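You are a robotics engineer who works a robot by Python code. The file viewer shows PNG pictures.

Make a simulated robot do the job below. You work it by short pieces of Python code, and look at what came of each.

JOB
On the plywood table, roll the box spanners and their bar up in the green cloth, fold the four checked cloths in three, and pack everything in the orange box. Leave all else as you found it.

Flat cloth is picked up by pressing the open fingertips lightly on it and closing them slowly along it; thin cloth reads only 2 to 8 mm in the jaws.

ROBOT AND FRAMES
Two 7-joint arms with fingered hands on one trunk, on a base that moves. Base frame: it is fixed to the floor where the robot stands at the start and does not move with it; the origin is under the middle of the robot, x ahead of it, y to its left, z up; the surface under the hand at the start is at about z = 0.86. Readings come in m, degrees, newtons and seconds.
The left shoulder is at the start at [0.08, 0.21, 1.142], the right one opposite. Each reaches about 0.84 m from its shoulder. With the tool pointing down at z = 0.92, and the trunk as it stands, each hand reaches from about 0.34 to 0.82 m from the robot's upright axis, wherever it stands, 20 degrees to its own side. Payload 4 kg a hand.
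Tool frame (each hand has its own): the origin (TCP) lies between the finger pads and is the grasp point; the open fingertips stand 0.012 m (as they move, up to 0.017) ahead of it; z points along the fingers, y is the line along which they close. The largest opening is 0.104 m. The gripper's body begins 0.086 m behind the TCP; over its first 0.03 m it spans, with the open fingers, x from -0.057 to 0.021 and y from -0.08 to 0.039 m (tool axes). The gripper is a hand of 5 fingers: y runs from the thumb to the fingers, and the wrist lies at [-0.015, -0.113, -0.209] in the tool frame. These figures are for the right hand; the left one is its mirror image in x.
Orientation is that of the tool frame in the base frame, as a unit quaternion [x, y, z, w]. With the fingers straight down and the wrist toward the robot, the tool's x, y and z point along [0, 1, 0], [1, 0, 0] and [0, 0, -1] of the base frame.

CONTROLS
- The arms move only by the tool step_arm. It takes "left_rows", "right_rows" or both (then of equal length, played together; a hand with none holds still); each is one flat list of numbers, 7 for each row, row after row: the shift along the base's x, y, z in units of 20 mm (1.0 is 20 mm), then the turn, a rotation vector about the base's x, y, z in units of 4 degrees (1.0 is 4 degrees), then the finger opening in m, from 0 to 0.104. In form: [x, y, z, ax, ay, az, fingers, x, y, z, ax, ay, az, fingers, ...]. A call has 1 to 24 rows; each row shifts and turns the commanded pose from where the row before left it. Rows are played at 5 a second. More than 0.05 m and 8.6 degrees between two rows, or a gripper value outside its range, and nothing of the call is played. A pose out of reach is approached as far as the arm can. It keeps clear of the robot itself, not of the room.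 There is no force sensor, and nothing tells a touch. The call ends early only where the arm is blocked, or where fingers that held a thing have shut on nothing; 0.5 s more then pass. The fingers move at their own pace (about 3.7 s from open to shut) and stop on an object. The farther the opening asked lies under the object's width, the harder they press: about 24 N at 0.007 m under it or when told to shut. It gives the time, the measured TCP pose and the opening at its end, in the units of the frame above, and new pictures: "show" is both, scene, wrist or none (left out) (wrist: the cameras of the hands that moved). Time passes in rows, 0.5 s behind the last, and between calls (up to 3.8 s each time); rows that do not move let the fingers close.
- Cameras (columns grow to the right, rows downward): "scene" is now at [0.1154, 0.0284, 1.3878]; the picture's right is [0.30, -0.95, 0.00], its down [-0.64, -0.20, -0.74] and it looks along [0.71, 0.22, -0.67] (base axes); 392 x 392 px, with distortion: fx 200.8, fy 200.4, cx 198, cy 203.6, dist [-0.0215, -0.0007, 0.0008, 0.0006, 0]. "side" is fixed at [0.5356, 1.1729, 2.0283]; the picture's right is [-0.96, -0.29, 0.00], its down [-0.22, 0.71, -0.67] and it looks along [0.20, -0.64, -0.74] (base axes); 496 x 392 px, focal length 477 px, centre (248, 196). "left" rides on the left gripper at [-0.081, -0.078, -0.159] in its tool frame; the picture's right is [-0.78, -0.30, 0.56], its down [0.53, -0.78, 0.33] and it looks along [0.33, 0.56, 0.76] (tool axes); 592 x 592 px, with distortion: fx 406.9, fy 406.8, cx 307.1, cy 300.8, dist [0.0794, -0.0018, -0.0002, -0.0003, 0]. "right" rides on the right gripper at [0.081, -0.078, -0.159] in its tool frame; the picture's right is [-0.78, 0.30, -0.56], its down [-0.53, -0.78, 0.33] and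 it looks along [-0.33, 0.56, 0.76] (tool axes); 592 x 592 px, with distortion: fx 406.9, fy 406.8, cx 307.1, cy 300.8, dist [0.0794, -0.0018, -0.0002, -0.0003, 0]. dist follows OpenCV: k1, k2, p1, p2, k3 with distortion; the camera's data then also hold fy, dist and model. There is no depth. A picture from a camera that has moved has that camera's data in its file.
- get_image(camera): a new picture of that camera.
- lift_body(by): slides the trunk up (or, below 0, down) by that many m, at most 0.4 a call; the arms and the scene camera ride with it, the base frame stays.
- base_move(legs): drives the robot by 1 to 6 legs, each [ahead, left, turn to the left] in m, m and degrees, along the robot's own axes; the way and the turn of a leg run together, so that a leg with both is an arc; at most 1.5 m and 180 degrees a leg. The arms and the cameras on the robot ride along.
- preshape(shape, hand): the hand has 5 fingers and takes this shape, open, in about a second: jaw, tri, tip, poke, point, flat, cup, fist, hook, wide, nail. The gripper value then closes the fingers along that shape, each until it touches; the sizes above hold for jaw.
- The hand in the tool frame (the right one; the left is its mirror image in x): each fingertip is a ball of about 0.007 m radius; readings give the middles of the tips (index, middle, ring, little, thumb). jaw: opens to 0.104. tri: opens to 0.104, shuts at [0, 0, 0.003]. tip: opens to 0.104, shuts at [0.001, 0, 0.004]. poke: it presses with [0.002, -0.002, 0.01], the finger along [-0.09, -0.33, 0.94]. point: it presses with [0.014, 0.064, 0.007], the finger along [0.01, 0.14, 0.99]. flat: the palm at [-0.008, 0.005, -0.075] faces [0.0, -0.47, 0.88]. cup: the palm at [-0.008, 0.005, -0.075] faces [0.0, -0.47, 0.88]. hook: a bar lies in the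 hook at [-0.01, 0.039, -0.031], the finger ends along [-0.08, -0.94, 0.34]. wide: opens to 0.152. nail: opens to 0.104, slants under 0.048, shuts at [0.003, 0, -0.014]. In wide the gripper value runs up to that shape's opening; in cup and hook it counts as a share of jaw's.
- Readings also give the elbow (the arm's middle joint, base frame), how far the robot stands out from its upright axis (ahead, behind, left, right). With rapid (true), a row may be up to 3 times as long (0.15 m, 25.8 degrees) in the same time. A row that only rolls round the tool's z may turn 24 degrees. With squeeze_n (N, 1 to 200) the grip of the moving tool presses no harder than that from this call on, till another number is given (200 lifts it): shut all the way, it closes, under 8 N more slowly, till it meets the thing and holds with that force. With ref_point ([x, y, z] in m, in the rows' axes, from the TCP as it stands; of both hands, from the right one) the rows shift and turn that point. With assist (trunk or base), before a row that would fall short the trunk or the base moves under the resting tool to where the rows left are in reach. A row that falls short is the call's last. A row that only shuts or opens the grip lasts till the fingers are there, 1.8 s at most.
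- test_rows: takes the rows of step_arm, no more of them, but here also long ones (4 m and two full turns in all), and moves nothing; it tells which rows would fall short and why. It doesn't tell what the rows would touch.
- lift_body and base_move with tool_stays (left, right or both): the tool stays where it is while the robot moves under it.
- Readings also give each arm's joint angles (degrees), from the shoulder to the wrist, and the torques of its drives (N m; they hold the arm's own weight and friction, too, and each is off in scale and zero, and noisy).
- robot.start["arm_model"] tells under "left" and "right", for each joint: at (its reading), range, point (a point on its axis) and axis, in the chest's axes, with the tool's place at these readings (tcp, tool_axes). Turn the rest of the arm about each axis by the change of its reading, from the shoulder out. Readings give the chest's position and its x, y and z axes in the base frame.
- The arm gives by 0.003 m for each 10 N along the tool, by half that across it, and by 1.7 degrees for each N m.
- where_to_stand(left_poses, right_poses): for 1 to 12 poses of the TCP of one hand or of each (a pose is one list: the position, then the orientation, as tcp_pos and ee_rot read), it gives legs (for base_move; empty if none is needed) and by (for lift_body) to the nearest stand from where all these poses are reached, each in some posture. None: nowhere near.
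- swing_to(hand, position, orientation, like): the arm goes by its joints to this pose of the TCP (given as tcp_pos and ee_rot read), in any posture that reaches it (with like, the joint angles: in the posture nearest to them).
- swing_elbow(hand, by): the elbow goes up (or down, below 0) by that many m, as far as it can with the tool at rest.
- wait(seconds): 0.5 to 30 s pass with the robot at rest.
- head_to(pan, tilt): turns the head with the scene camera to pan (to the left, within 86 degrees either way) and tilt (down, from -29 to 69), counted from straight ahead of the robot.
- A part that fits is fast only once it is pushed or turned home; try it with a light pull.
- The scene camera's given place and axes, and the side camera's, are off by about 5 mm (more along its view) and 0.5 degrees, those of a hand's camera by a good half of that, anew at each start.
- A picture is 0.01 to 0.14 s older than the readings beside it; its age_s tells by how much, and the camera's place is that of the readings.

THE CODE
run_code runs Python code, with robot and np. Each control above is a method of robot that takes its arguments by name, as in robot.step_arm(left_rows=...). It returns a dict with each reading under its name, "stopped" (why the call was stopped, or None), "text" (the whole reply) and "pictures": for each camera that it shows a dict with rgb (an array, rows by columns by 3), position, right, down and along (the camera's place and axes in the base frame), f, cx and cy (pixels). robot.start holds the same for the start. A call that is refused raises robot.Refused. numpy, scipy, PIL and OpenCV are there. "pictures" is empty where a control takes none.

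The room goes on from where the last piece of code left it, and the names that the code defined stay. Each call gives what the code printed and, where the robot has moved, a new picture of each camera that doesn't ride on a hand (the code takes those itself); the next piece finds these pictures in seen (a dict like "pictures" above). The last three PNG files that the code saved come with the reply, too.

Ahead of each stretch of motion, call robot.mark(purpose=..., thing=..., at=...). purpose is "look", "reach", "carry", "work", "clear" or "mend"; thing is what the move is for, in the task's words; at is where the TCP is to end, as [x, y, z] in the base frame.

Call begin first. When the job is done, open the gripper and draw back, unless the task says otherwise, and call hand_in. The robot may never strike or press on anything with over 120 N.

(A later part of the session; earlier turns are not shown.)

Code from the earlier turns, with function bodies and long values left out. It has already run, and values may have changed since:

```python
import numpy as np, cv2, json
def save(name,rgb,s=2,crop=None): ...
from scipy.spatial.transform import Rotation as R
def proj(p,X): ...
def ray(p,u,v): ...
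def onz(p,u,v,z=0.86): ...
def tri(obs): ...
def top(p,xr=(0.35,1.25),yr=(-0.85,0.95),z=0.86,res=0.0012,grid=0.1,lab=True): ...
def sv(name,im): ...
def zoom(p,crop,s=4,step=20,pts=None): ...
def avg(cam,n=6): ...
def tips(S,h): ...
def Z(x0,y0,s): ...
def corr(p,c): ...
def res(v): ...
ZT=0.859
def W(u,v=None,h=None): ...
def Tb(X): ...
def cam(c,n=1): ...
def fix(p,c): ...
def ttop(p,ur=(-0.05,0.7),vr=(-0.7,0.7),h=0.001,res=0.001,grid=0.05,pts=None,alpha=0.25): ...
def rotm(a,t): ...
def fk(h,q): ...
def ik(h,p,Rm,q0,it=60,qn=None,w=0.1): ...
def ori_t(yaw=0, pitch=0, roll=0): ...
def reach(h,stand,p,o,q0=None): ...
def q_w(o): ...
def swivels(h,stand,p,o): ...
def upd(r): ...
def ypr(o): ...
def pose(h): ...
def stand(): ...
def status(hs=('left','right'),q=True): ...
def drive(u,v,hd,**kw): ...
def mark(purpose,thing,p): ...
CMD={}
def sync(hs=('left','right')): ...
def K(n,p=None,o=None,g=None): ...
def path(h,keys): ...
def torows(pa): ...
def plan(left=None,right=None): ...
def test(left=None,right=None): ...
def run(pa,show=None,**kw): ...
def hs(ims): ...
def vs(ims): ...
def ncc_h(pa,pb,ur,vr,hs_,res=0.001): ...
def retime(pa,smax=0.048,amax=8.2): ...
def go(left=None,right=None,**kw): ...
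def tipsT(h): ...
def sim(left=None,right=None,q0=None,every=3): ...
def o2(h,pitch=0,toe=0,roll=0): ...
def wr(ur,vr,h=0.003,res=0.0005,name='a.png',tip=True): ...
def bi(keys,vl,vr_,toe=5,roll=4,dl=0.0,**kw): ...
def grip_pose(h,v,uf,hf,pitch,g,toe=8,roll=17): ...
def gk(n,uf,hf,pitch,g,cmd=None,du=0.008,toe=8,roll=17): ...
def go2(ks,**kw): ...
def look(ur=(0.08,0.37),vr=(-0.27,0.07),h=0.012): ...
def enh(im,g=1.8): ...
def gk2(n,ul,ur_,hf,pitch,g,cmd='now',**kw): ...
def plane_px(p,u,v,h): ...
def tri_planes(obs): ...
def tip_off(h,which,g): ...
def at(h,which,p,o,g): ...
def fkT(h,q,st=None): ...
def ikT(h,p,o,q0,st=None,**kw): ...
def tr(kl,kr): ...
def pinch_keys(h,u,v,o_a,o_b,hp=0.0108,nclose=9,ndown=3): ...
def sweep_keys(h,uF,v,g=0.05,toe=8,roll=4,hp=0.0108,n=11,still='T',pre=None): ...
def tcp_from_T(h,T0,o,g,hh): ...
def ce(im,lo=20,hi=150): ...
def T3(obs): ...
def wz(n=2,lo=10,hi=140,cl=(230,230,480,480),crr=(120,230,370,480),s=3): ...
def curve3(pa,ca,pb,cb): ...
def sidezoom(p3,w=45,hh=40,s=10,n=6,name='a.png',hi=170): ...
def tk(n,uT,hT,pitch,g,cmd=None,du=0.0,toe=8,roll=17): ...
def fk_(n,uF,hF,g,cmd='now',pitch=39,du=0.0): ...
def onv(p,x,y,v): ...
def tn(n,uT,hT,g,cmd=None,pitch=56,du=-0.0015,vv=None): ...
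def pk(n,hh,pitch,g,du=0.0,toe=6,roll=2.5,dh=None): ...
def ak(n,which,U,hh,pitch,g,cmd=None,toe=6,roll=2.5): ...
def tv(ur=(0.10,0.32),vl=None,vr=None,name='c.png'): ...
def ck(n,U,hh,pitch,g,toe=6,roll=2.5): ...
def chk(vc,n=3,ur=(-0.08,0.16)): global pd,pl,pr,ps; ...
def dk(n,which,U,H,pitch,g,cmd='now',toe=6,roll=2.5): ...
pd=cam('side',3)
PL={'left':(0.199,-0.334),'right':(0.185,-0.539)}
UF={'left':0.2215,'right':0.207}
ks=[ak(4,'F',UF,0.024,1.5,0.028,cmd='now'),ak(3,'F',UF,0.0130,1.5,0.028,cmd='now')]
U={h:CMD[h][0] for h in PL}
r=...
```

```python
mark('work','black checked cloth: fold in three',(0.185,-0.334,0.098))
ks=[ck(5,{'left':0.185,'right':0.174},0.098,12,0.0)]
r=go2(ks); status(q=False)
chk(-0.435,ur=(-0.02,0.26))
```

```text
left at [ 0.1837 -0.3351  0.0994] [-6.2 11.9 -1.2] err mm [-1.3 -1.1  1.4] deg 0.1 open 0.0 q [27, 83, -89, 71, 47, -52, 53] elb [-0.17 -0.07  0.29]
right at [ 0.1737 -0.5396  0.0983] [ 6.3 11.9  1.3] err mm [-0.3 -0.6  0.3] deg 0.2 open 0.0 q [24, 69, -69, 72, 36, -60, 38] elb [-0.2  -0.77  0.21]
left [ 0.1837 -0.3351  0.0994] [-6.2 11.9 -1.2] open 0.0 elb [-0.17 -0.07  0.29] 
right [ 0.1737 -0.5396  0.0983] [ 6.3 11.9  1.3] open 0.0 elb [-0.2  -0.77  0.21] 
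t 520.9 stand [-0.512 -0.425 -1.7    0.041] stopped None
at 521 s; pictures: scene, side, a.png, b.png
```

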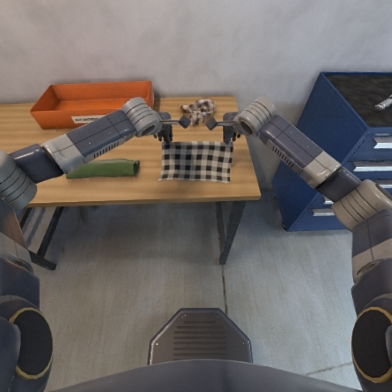

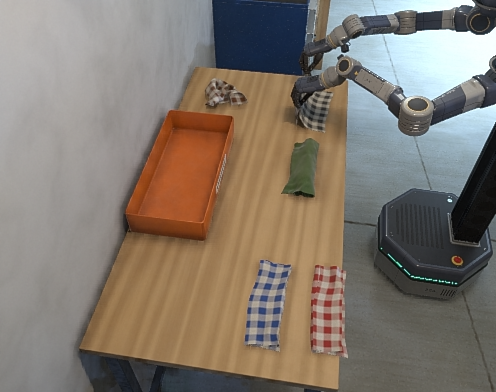

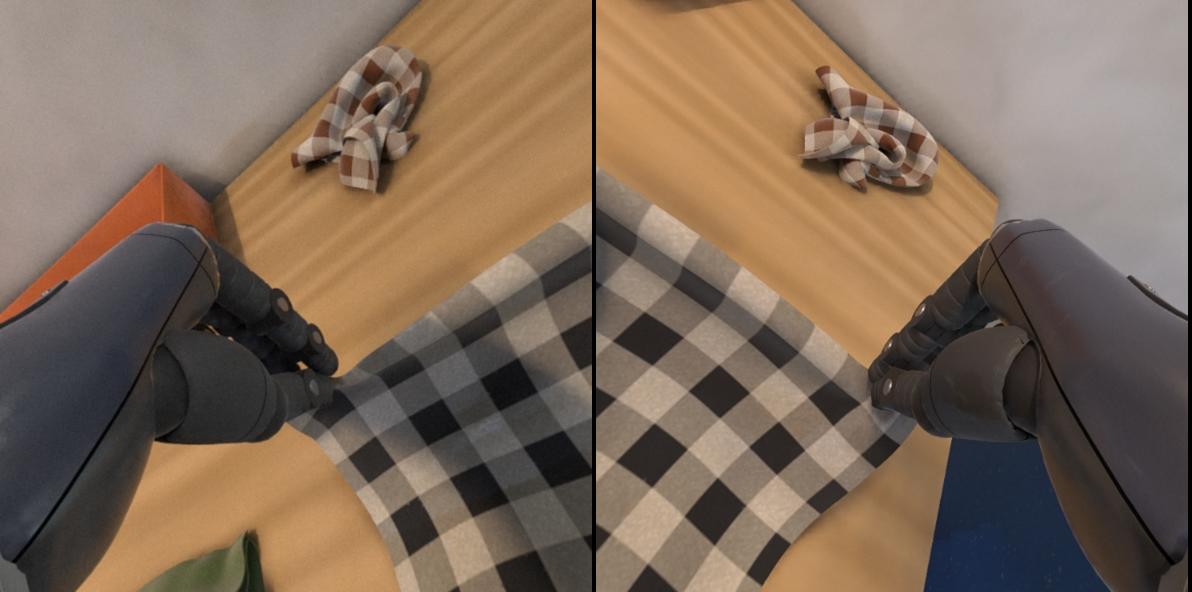

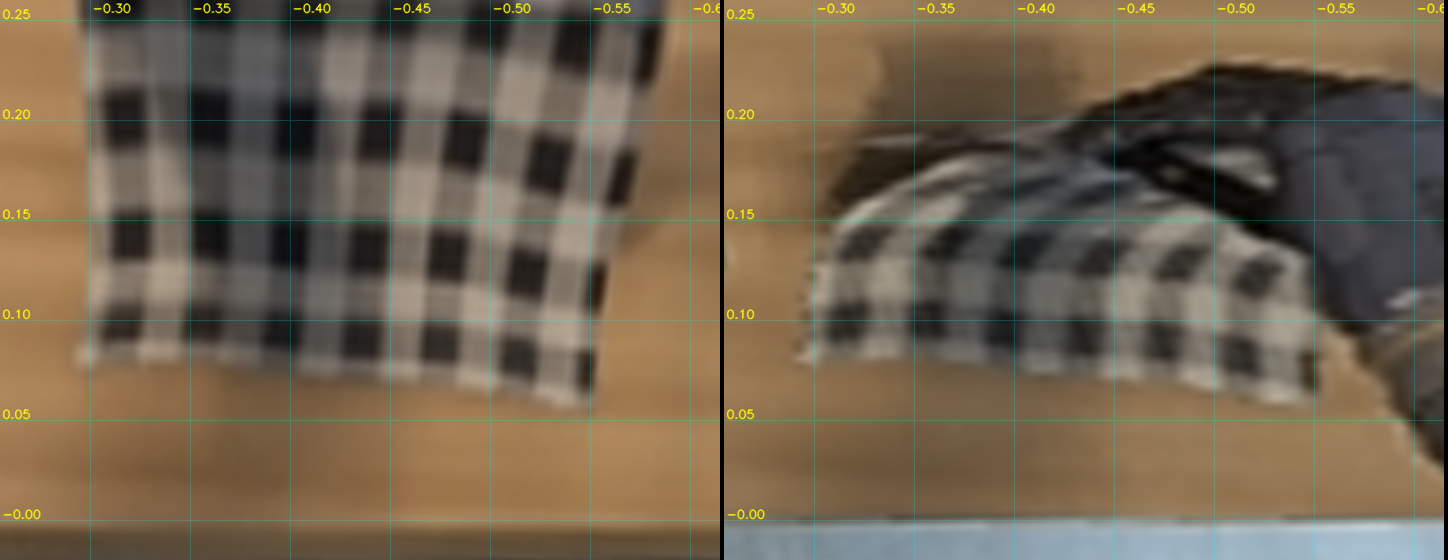

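```python
def xk(n,L,R_,hh,pitch,g=0.0,toe=6,roll=2.5):
    P={'left':L,'right':R_}
    return {h:K(n,(P[h][0],P[h][1],hh[h] if isinstance(hh,dict) else hh),o2(h,pitch,toe,roll),g) for h in P}
mark('work','black checked cloth: fold in three',(0.085,-0.32,0.018))
ks=[xk(3,(0.156,-0.330),(0.140,-0.535),0.088,20),xk(3,(0.117,-0.325),(0.099,-0.529),0.057,31),xk(4,(0.085,-0.321),(0.065,-0.525),0.0185,40)]
print(tr([k['left'] for k in ks],[k['right'] for k in ks]))
r=go2(ks); status(q=False)
chk(-0.425,ur=(-0.02,0.22)); print(tipsT('left').round(4),tipsT('right').round(4))
```

```text
(10, 'every row is in reach')
left at [ 0.0833 -0.3221  0.0195] [-7.9 39.7  2.6] err mm [-1.7 -1.1  1. ] deg 0.1 open 0.0 q [49, 53, -108, 97, -31, -52, 91] elb [-0.28 -0.02  0.15]
right at [ 0.0642 -0.5257  0.0187] [ 8.1 39.5 -2.5] err mm [-0.8 -0.7  0.2] deg 0.4 open 0.0 q [54, 29, -94, 98, -33, -40, 62] elb [-0.37 -0.77  0.06]
left [ 0.0833 -0.3221  0.0195] [-7.9 39.7  2.6] open 0.0 elb [-0.28 -0.02  0.15] 
right [ 0.0642 -0.5257  0.0187] [ 8.1 39.5 -2.5] open 0.0 elb [-0.37 -0.77  0.06] 
t 523.6 stand [-0.512 -0.425 -1.7    0.041] stopped None
[[ 0.0879 -0.3306  0.0185]
 [ 0.0904 -0.3118  0.0188]
 [ 0.0857 -0.294   0.0205]
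 [ 0.0808 -0.2792  0.0314]
 [ 0.0818 -0.3205  0.013 ]] [[ 0.0668 -0.5224  0.0165]
 [ 0.0721 -0.5359  0.018 ]
 [ 0.0663 -0.5544  0.0184]
 [ 0.0626 -0.5688  0.031 ]
 [ 0.0631 -0.5296  0.0128]]
at 524 s; pictures: scene, side, a.png, b.png
```

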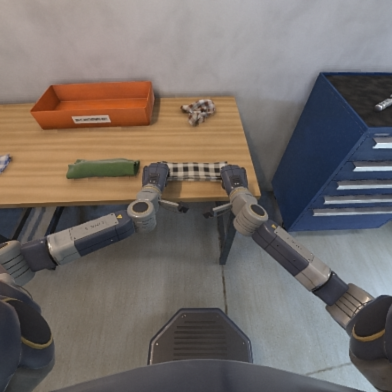

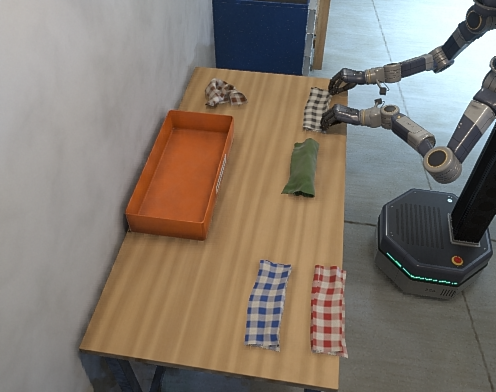

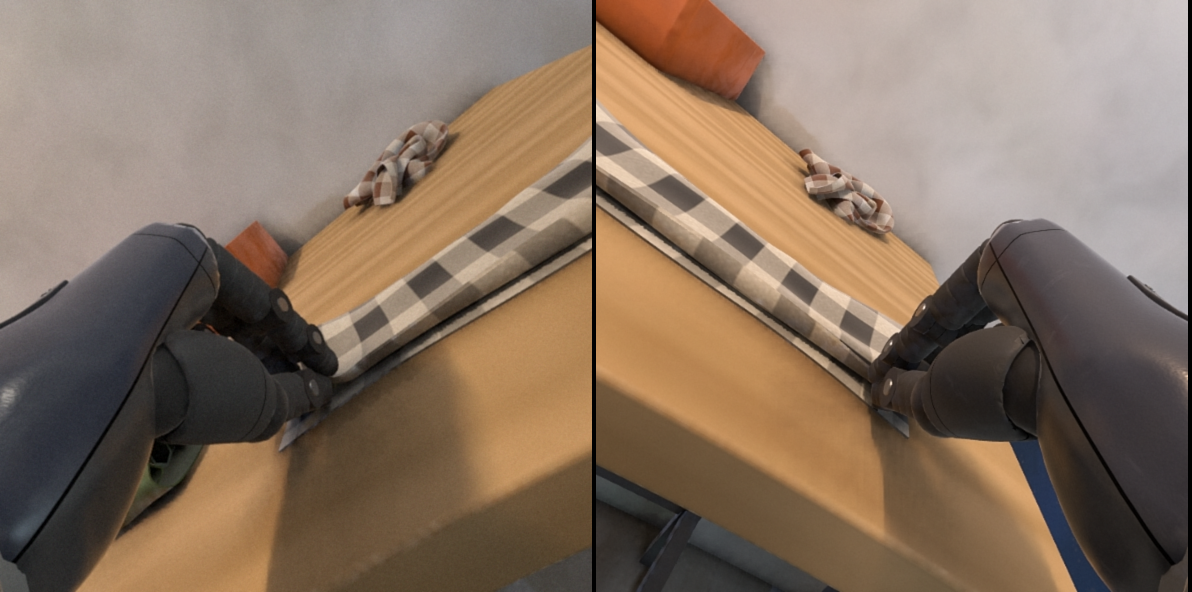

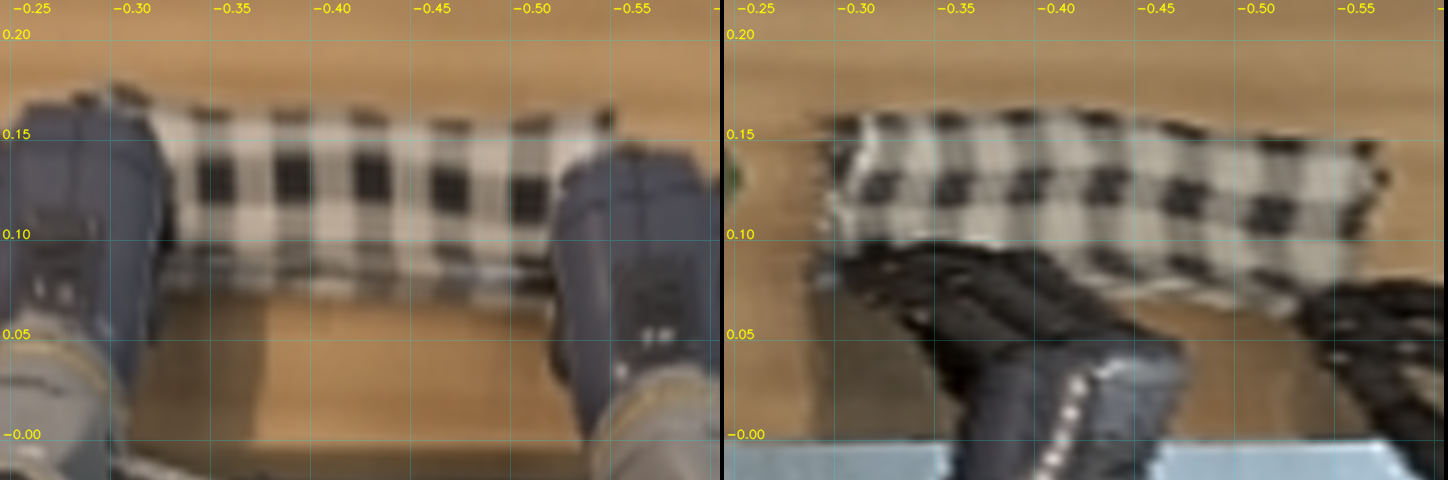

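```python
mark('carry','black checked cloth: slide the folded strip to the table edge',(0.012,-0.321,0.016))
ks=[xk(1,(0.085,-0.321),(0.065,-0.525),0.0158,38),xk(6,(0.012,-0.321),(0.011,-0.526),0.0158,38)]
r=go2(ks)
PL={'left':(0.012,-0.321),'right':(0.011,-0.526)}
mark('clear','black checked cloth',(0.0,-0.321,0.07))
ks=[ck(1,{'left':0.012,'right':0.011},0.022,37,0.0),dk(3,'T',{'left':-0.001,'right':-0.002},0.016,33,0.018,cmd=None),ck(3,-0.004,0.065,24,0.028)]
r=go2(ks,squeeze_n=10); status()
chk(-0.425,ur=(-0.06,0.18))
pl,pr=cam('left',3),cam('right',3); ps=cam('scene',4)
sv('c.png',zoom(ps,(260,50,392,250),5,20))
```

```text
left at [ 0.0102 -0.322   0.0175] [-7.6 38.   2.2] err mm [-1.8 -1.   1.7] deg 0.2 open 0.0 q [59, 50, -119, 110, -35, -60, 89] elb [-0.31 -0.01  0.14]
right at [ 0.0102 -0.5266  0.0172] [ 7.8 38.1 -2.1] err mm [-0.8 -0.6  1.4] deg 0.4 open 0.0 q [70, 27, -111, 108, -35, -44, 61] elb [-0.41 -0.78  0.06]
left at [-0.0057 -0.3212  0.0668] [-6.8 23.8  0.5] err mm [-1.7 -0.2  1.8] deg 0.3 open 0.0285 q [52, 62, -103, 120, 2, -70, 74] elb [-0.27  0.    0.19]
right at [-0.0049 -0.5269  0.0652] [ 6.6 23.4 -0.1] err mm [-0.9 -0.9  0.2] deg 0.4 open 0.028 q [50, 37, -88, 117, -3, -69, 46] elb [-0.34 -0.79  0.08]
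left [-0.0057 -0.3212  0.0668] [-6.8 23.8  0.5] open 0.0285 elb [-0.27  0.    0.19] ('q', [52.3, 61.5, -103.3, 119.6, 1.6, -70.3, 73.7], 'tq', [-0.24, 8.47, 4.13, 4.13, -0.94, 0.27, -0.01])
right [-0.0049 -0.5269  0.0652] [ 6.6 23.4 -0.1] open 0.028 elb [-0.34 -0.79  0.08] ('q', [50.2, 36.6, -87.7, 116.9, -2.8, -68.7, 46.1], 'tq', [-0.61, 6.52, 4.23, 4.8, -1.15, 0.85, -0.08])
t 527.2 stand [-0.512 -0.425 -1.7    0.041] stopped None
at 527 s; pictures: scene, side, a.png, b.png, c.png
```

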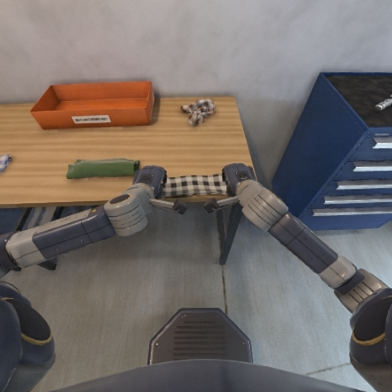

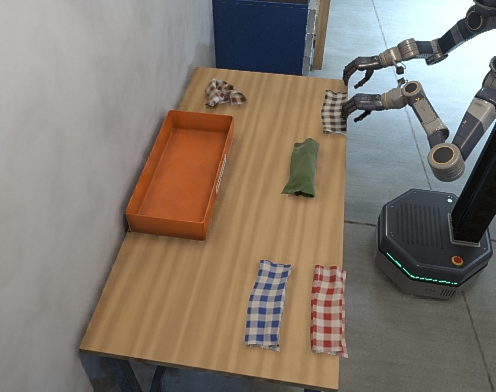

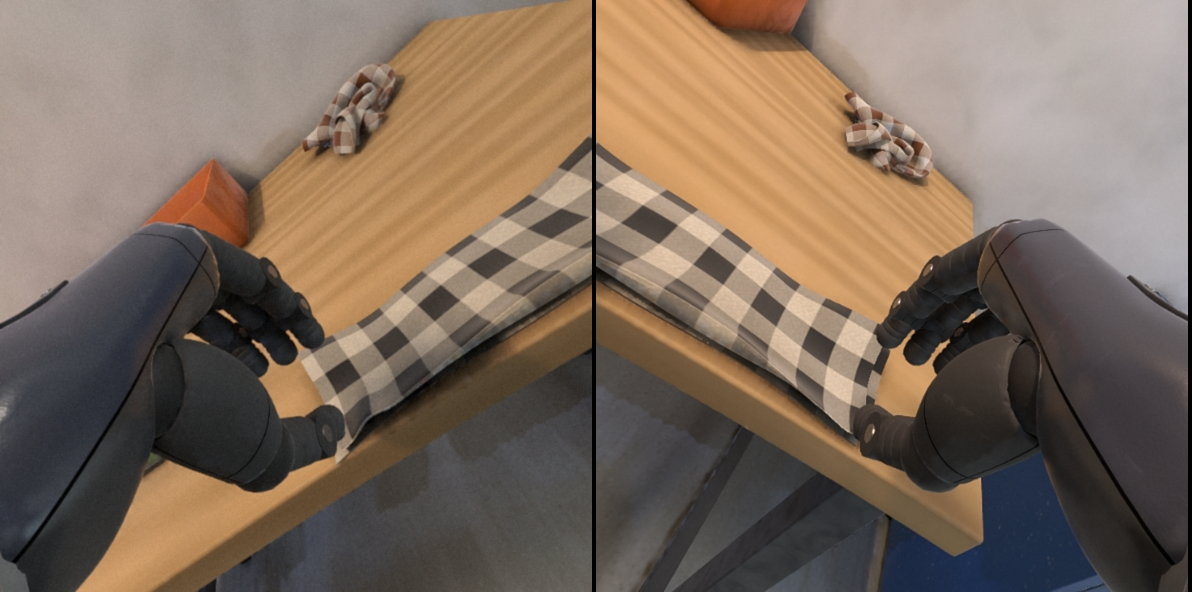

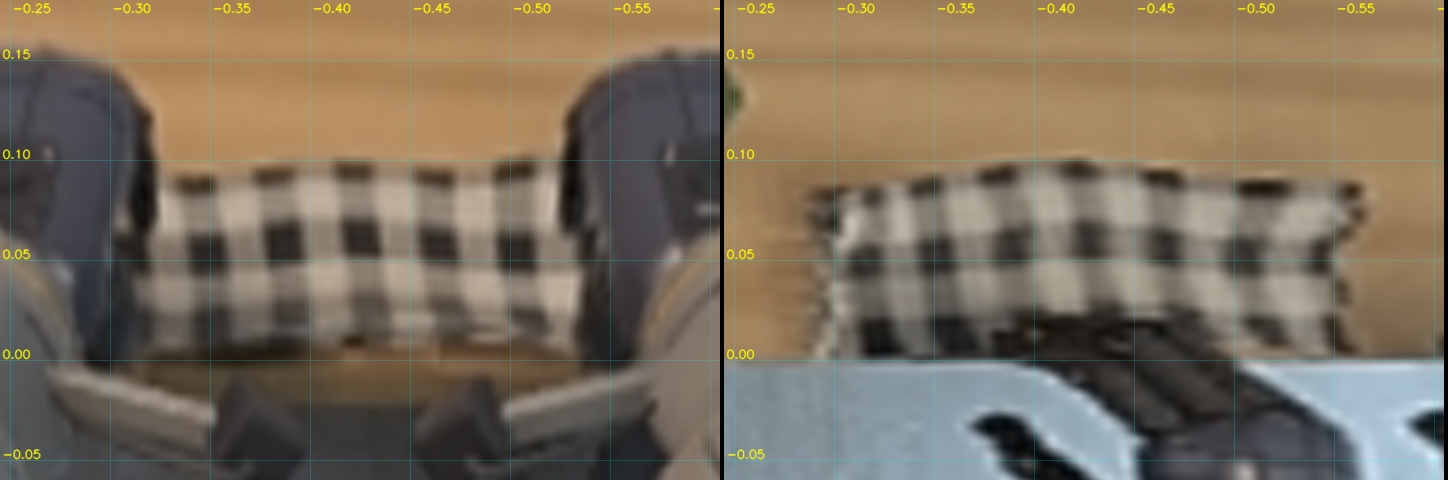

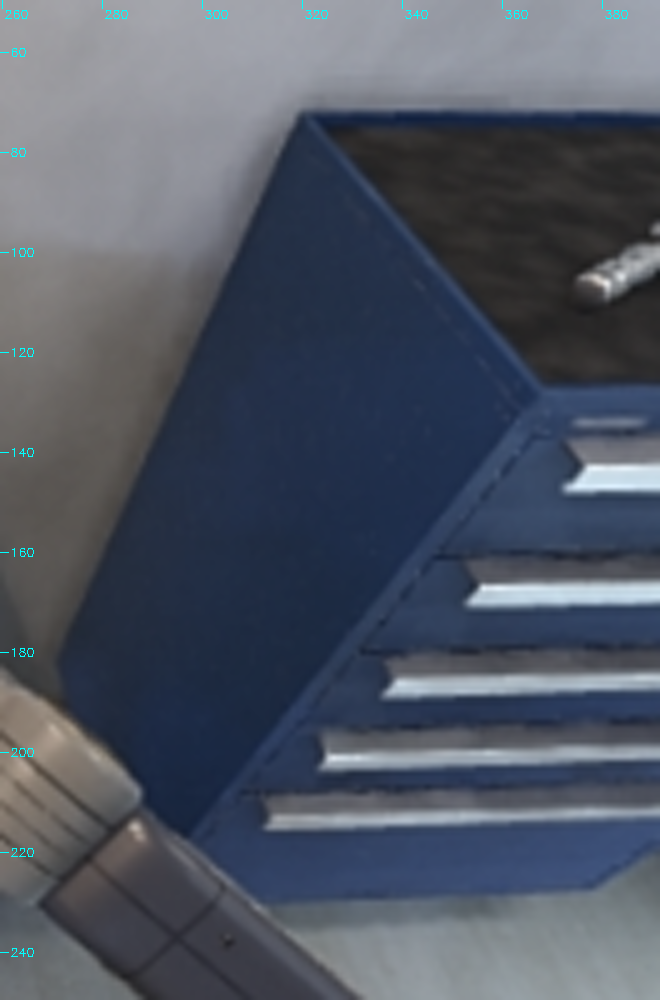

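```python
def onu(p,x,y,u):
    a=Tb(onz(p,x,y,ZT-0.0)); c=Tb(np.array(p['position'])); d=a-c
    return (c+d*(u-c[0])/d[0]).round(3)
A=onu(ps,320,72,0.65); print('far top',A); print('front top',Tb(onz(ps,367,126,ZT+A[2])).round(3), 'handle',Tb(onz(ps,373,147,ZT+A[2]-0.08)).round(3))
print('bottom front',Tb(onz(ps,287,231,0.1)).round(3))
sv('a.png',hs([zoom(pl,(290,50,420,170),6,20),zoom(pr,(230,80,360,200),6,20)]))
pd=sidezoom((0.48,-0.46,0.01),name='b.png',w=30,hh=25,s=14,n=8,hi=230)
```

```text
far top [ 0.65  -1.056  0.116]
front top [ 0.211 -1.059  0.116] handle [ 0.189 -1.128  0.036]
bottom front [ 0.222 -1.084 -0.759]
at 527 s; pictures: a.png, b.png
```

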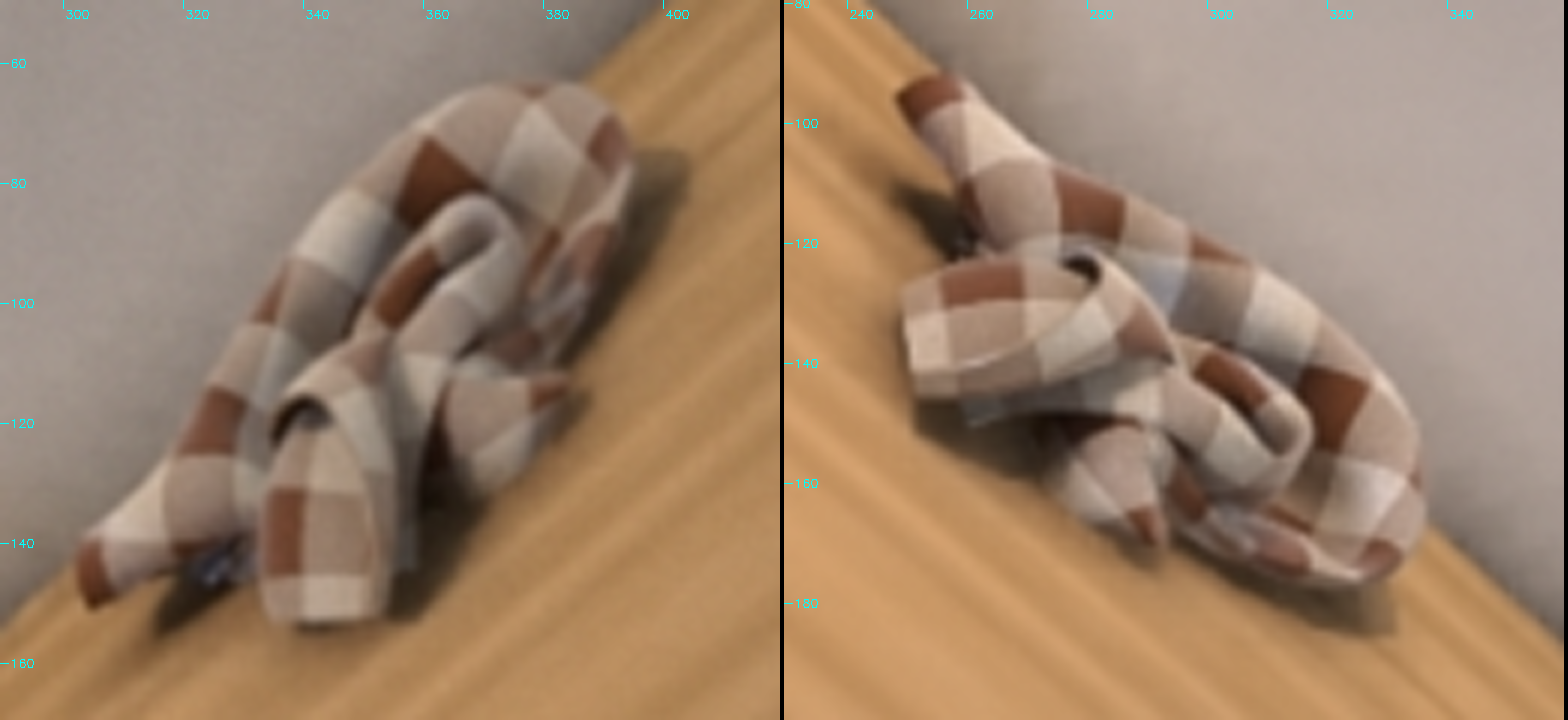

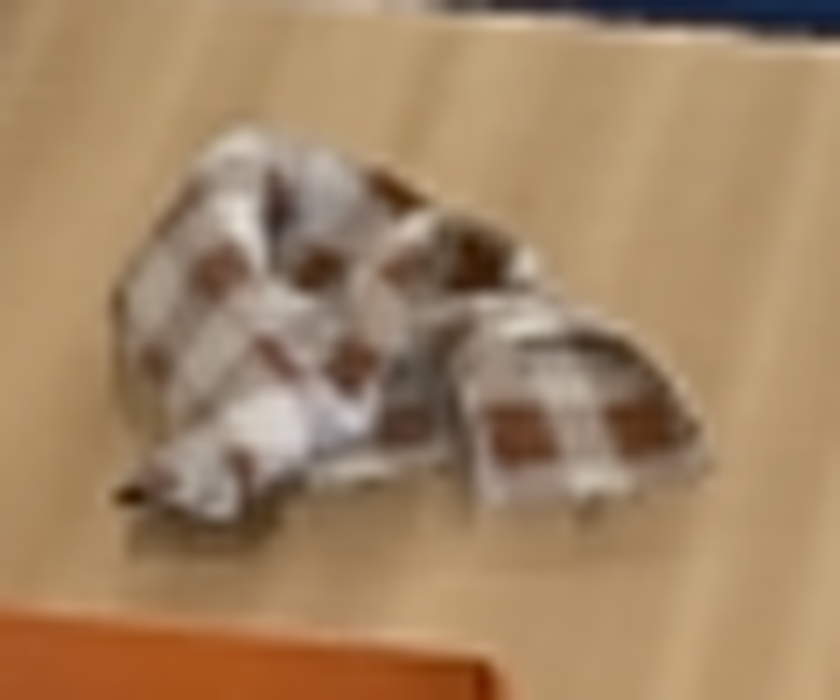

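```python
mark('reach','brown checked cloth: a corner',(0.40,-0.35,0.11))
ks=[xk(7,(0.14,-0.355),(0.135,-0.575),0.115,5,0.028)]
print(tr([k['left'] for k in ks],[k['right'] for k in ks]))
r=go2(ks)
r=drive(-0.255,-0.425,0); sync(); CMD['left'][6]=0.028; CMD['right'][6]=0.028; status()
pl,pr=cam('left',3),cam('right',3); ps=cam('scene',4); pd=cam('side',4)
sv('a.png',hs([pl['rgb'],pr['rgb']]))
ur,vr=(0.36,0.62),(-0.60,-0.32)
sv('b.png',hs([ttop(pl,ur,vr,0.02,0.00035,0.02,alpha=0.15),ttop(pr,ur,vr,0.02,0.00035,0.02,alpha=0.15)]))
```

```text
(7, 'every row is in reach')
left at [ 0.1386 -0.3562  0.117 ] [-6.2  4.8 -1.7] err mm [-1.4 -1.2  2. ] deg 0.3 open 0.0285 q [26, 80, -79, 77, 48, -68, 49] elb [-0.16 -0.08  0.27]
right at [ 0.1341 -0.5761  0.1158] [6.3 4.9 2.1] err mm [-0.9 -1.1  0.8] deg 0.3 open 0.028 q [29, 67, -61, 78, 41, -73, 30] elb [-0.21 -0.79  0.2 ]
left [ 0.3939 -0.3313  0.1164] [-4.2  5.1 -1.7] open 0.0285 elb [ 0.08 -0.06  0.27] ('q', [25.6, 80.3, -79.1, 76.9, 48.3, -67.7, 49.3], 'tq', [0.36, 14.5, 5.24, 2.28, -0.67, 0.63, 0.0])
right [ 0.3977 -0.5508  0.1153] [8.3 4.9 2. ] open 0.028 elb [ 0.06 -0.78  0.2 ] ('q', [28.7, 67.2, -61.0, 78.0, 40.8, -72.9, 29.7], 'tq', [-0.2, 13.41, 5.32, 3.64, -0.57, 0.81, -0.14])
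t 531.8 stand [-0.257 -0.422  0.4    0.041] stopped None
at 532 s; pictures: scene, side, a.png, b.png
```

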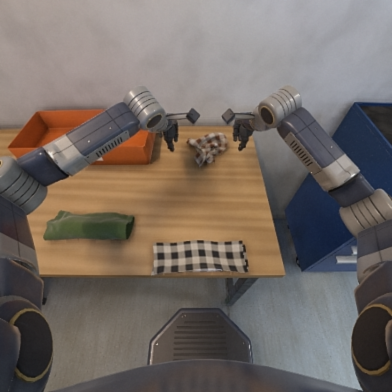

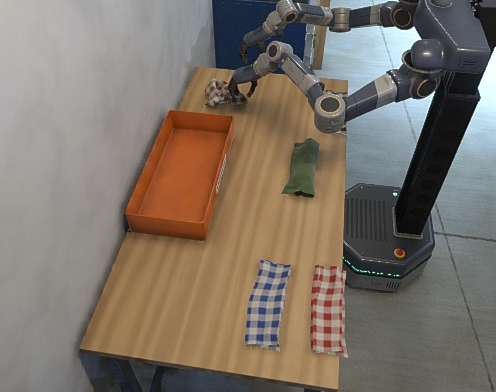

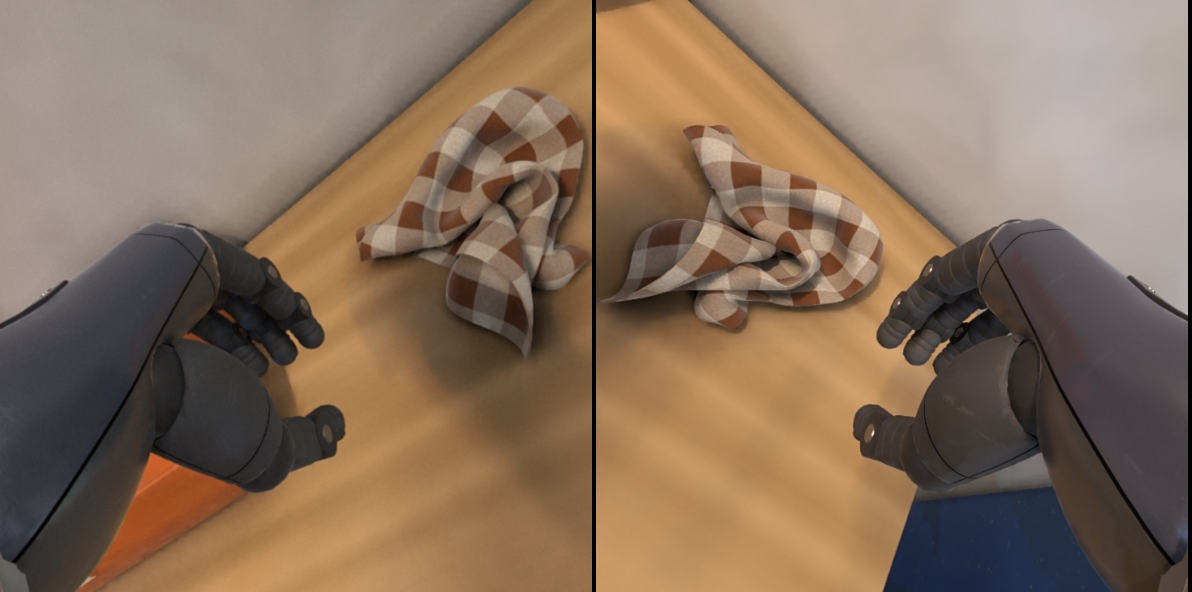

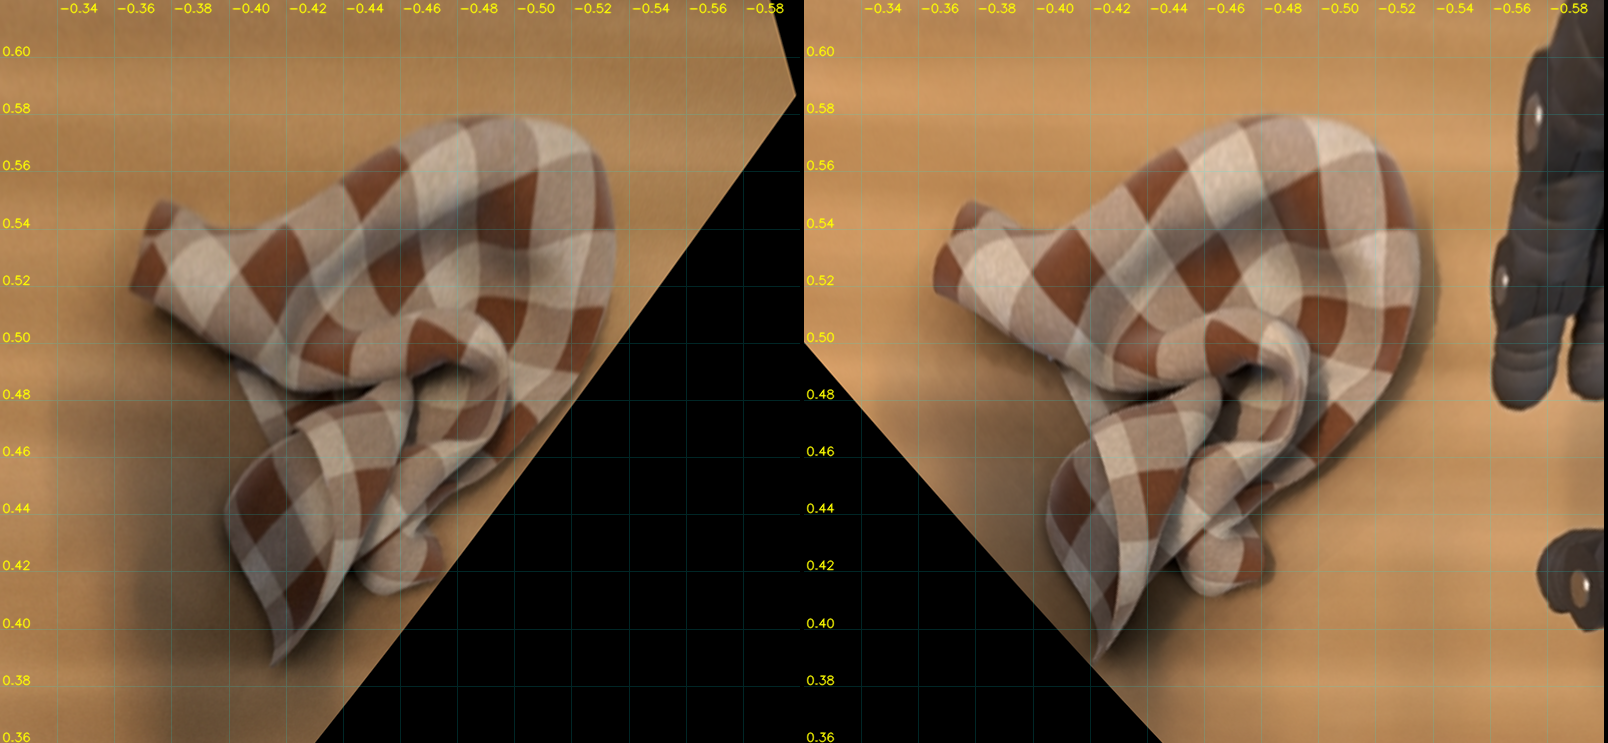

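```python
sv('a.png',zoom(pl,(345,75,592,370),4,20)); sv('b.png',zoom(pr,(0,110,300,345),4,20))
sv('c.png',zoom(ps,(175,120,240,180),14,10))
print(T3([(pl,526,357),(pr,8,301)]))
```

```text
(array([ 0.3962, -0.4166, -0.0008]), array([0.0011, 0.0011]))
at 532 s; pictures: a.png, b.png, c.png
```

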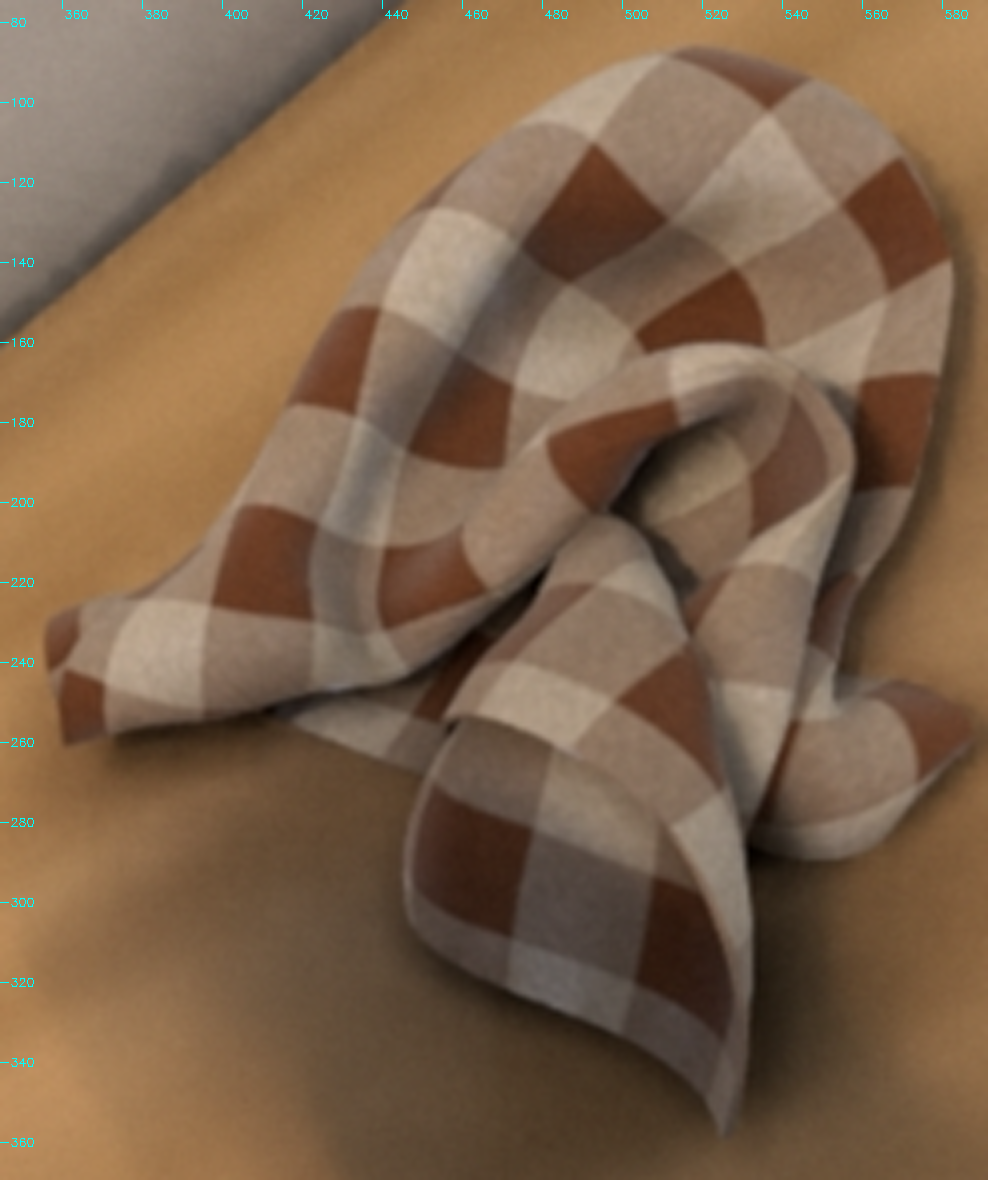

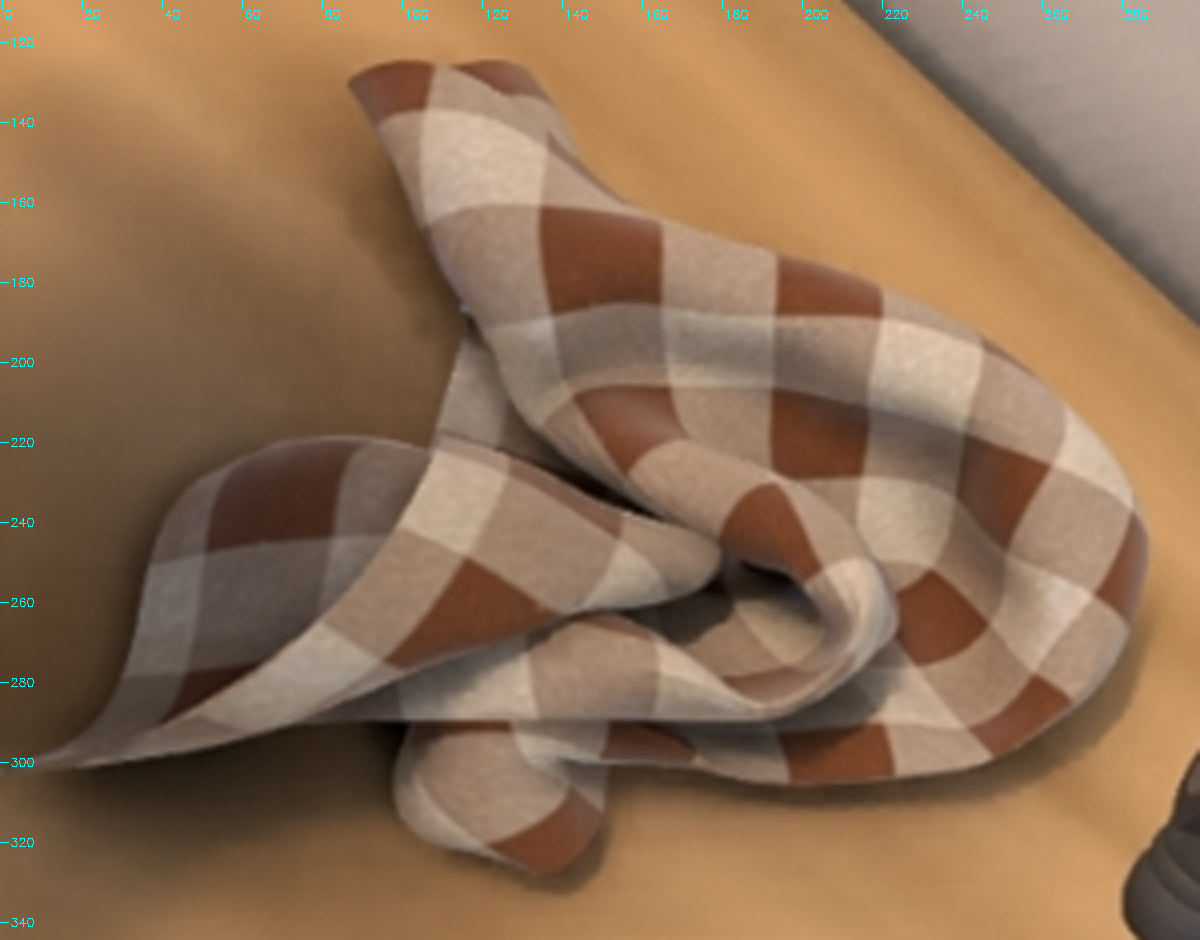

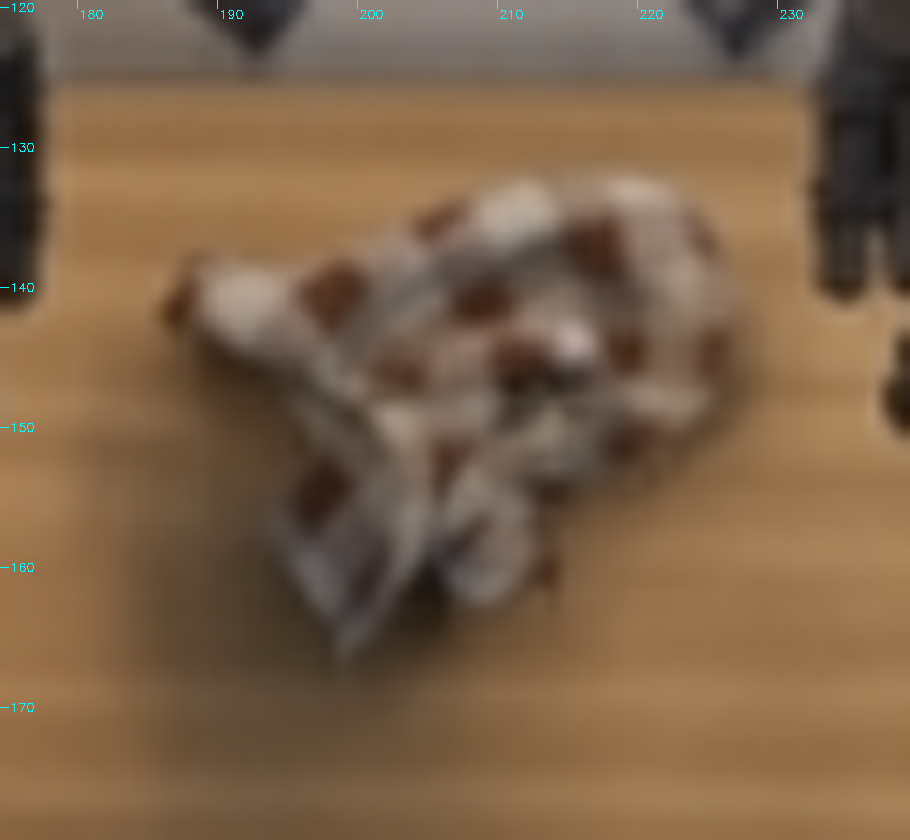

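```python
for a,b in (((531,311),(50,289)),((512,279),(80,265)),((487,262),(98,242)),((462,253),(107,222))): print('edge2',T3([(pl,*a),(pr,*b)]))
for a,b in (((500,333),(32,277)),((471,320),(36,250)),((449,303),(50,229))): print('edge1',T3([(pl,*a),(pr,*b)]))
for a,b in (((527,272),(96,276)),((517,233),(141,262)),((497,252),(116,249))): print('wall',T3([(pl,*a),(pr,*b)]))
print('inner',T3([(pl,503,322),(pr,47,278)]),T3([(pl,472,309),(pr,50,247)]))
print('far tip',T3([(pl,360,260),(pr,87,130)]),'right tip',T3([(pl,587,258),(pr,138,328)]))
```

```text
edge2 (array([ 0.4049, -0.4325,  0.0277]), array([0.0005, 0.0005]))
edge2 (array([ 0.4215, -0.4352,  0.0387]), array([0.0008, 0.0008]))
edge2 (array([ 0.44  , -0.4317,  0.0389]), array([0.0006, 0.0006]))
edge2 (array([ 0.4577, -0.4249,  0.0354]), array([0.0008, 0.0008]))
edge1 (array([ 0.4164, -0.4139, -0.0008]), array([0.0003, 0.0003]))
edge1 (array([ 0.4301, -0.4047,  0.0058]), array([0.0007, 0.0007]))
edge1 (array([ 0.4466, -0.4002,  0.009 ]), array([0.0018, 0.0018]))
wall (array([ 0.4235, -0.4441,  0.0339]), array([0.0001, 0.0001]))
wall (array([ 0.449 , -0.4554,  0.0342]), array([0.0001, 0.0001]))
wall (array([ 0.4453, -0.4402,  0.0347]), array([0.0001, 0.0001]))
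inner (array([ 0.4213, -0.4195, -0.0005]), array([0.0001, 0.0001])) (array([ 0.4345, -0.4094,  0.0101]), array([0.0004, 0.0004]))
far tip (array([ 0.5202, -0.3649,  0.019 ]), array([0.0005, 0.0005])) right tip (array([ 0.4285, -0.4791, -0.0003]), array([0.0001, 0.0001]))
at 532 s; pictures: none, as the robot has not moved
```

```python
def oyl(yaw,lean,pitch=0):
    return ypr(R.from_euler('y',-lean,degrees=True)*ori_t(yaw,pitch,0))
for yaw,lean in ((80,40),(70,40),(85,30),(70,30)):
    o=oyl(yaw,lean); P=np.array([0.413,-0.424,0.0178]); z=ori_t(*o).apply([0,0,1])
    kr=[K(10,P-0.06*z,o,0.034),K(4,P,o,0.034)]
    kl=[K(8,(0.30,-0.22,0.14),(-10,10,-3),0.034)]
    print(yaw,lean,np.round(o,1),tr(kl,kr))
    try: print(sim('right',kr))
    except Exception as e: print(e)
```

```text
80 40 [ 82.3   6.4 -39.6] (16, 'every row is in reach')
the resolved dtypes are not compatible with add.accumulate. Resolved (dtype('<U21'), dtype('<U21'), dtype('<U42'))
70 40 [ 74.4  12.7 -38.3] (15, 'every row is in reach')
the resolved dtypes are not compatible with add.accumulate. Resolved (dtype('<U21'), dtype('<U21'), dtype('<U42'))
85 30 [ 85.7   2.5 -29.9] (16, 'every row is in reach')
the resolved dtypes are not compatible with add.accumulate. Resolved (dtype('<U21'), dtype('<U21'), dtype('<U42'))
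70 30 [ 72.5   9.8 -28.5] (15, 'every row is in reach')
the resolved dtypes are not compatible with add.accumulate. Resolved (dtype('<U21'), dtype('<U21'), dtype('<U42'))
at 532 s; pictures: scene, side
```

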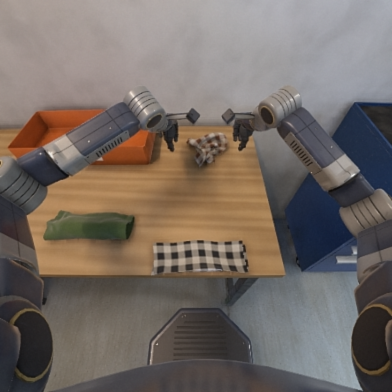

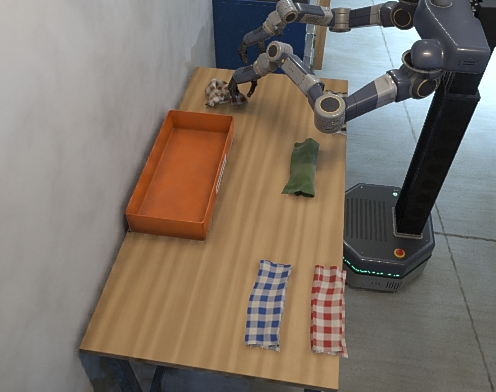

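```python
o=oyl(82,38); P=np.array([0.413,-0.424,0.0178]); z=ori_t(*o).apply([0,0,1])
kr=[K(11,P-0.055*z,o,0.034)]
sim(None,kr+[K(4,P,o,0.034)],every=2)
Ro=ori_t(*o)
for n,x in (('index',tip_off('right','index',0.034)),('middle',tip_off('right','middle',0.034)),('T',tip_off('right','T',0.034)),('cam',(0.081,-0.078,-0.159)),('wrist',(-0.015,-0.113,-0.209)),('box',(0.024,-0.068,-0.06)),('box2',(0.024,0.05,-0.05))): print(n,(P+Ro.apply(x)).round(3))
```

```text
right 0 [ 0.4  -0.55  0.12] [ 27  68 -61  75  41 -72  29] e 0.000 elb [ 0.06 -0.77  0.2 ] wr [ 0.27 -0.59  0.31]
right 2 [ 0.4  -0.54  0.11] [ 26  68 -63  75  43 -70  21] e 0.000 elb [ 0.06 -0.77  0.21] wr [ 0.27 -0.58  0.31]
right 4 [ 0.39 -0.51  0.1 ] [ 25  69 -66  75  46 -66   9] e 0.000 elb [ 0.07 -0.76  0.21] wr [ 0.27 -0.56  0.3 ]
right 6 [ 0.39 -0.49  0.09] [ 24  69 -69  76  48 -61  -5] e 0.000 elb [ 0.07 -0.76  0.21] wr [ 0.26 -0.55  0.29]
right 8 [ 0.38 -0.46  0.09] [ 24  67 -72  77  51 -54 -20] e 0.000 elb [ 0.07 -0.76  0.2 ] wr [ 0.25 -0.54  0.27]
right 10 [ 0.38 -0.44  0.07] [ 25  66 -75  77  57 -46 -37] e 0.000 elb [ 0.06 -0.76  0.19] wr [ 0.25 -0.54  0.25]
right 12 [ 0.38 -0.42  0.06] [ 26  64 -77  76  62 -41 -50] e 0.000 elb [ 0.06 -0.76  0.19] wr [ 0.25 -0.54  0.22]
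right 14 [ 0.4  -0.42  0.04] [ 23  63 -77  69  66 -37 -55] e 0.000 elb [ 0.06 -0.75  0.18] wr [ 0.27 -0.54  0.2 ]
right 16 [ 0.41 -0.42  0.02] [ 21  62 -76  63  70 -35 -62] e 0.000 elb [ 0.06 -0.74  0.18] wr [ 0.28 -0.54  0.18]
index [ 0.413 -0.399  0.013]
middle [ 0.426 -0.402  0.024]
T [ 0.412 -0.448  0.013]
cam [ 0.243 -0.49   0.087]
wrist [ 0.284 -0.538  0.182]
box [ 0.35  -0.488  0.045]
box2 [ 0.369 -0.371  0.047]
at 532 s; pictures: none, as the robot has not moved
```

```python
mark('reach','brown checked cloth: near corner',P)
kl=[K(7,(0.30,-0.23,0.14),(-10,10,-3),0.034)]
kr=[K(12,P-0.045*z,o,0.034)]
r=go(kl,kr,squeeze_n=10); status(q=False)
pr=cam('right'); pl=cam('left')
tp=[P+Ro.apply(tip_off('right',w,0.034)) for w in('index','middle','T')]
sv('a.png',hs([zoom(pr,(100,200,400,500),3,20,pts=proj(pr,W(np.array(tp+[P])))),zoom(pl,(292,0,592,300),3,20,pts=proj(pl,W(np.array(tp+[P]))))]))
```

```text
left at [ 0.3002 -0.2295  0.1403] [-10.1   9.6  -2.9] err mm [0.2 0.5 0.3] deg 0.4 open 0.034 q [56, 76, -78, 105, 54, -65, 39] elb [-0.03  0.04  0.25]
right at [ 0.3854 -0.4234  0.053 ] [ 83.8   5.  -37.9] err mm [ 0.1  0.6 -0.3] deg 0.2 open 0.0333 q [27, 63, -78, 76, 62, -39, -50] elb [ 0.06 -0.77  0.19]
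left [ 0.3002 -0.2295  0.1403] [-10.1   9.6  -2.9] open 0.034 elb [-0.03  0.04  0.25] 
right [ 0.3854 -0.4234  0.053 ] [ 83.8   5.  -37.9] open 0.0333 elb [ 0.06 -0.77  0.19] 
t 534.9 stand [-0.257 -0.422  0.4    0.041] stopped None
at 535 s; pictures: scene, side, a.png
```

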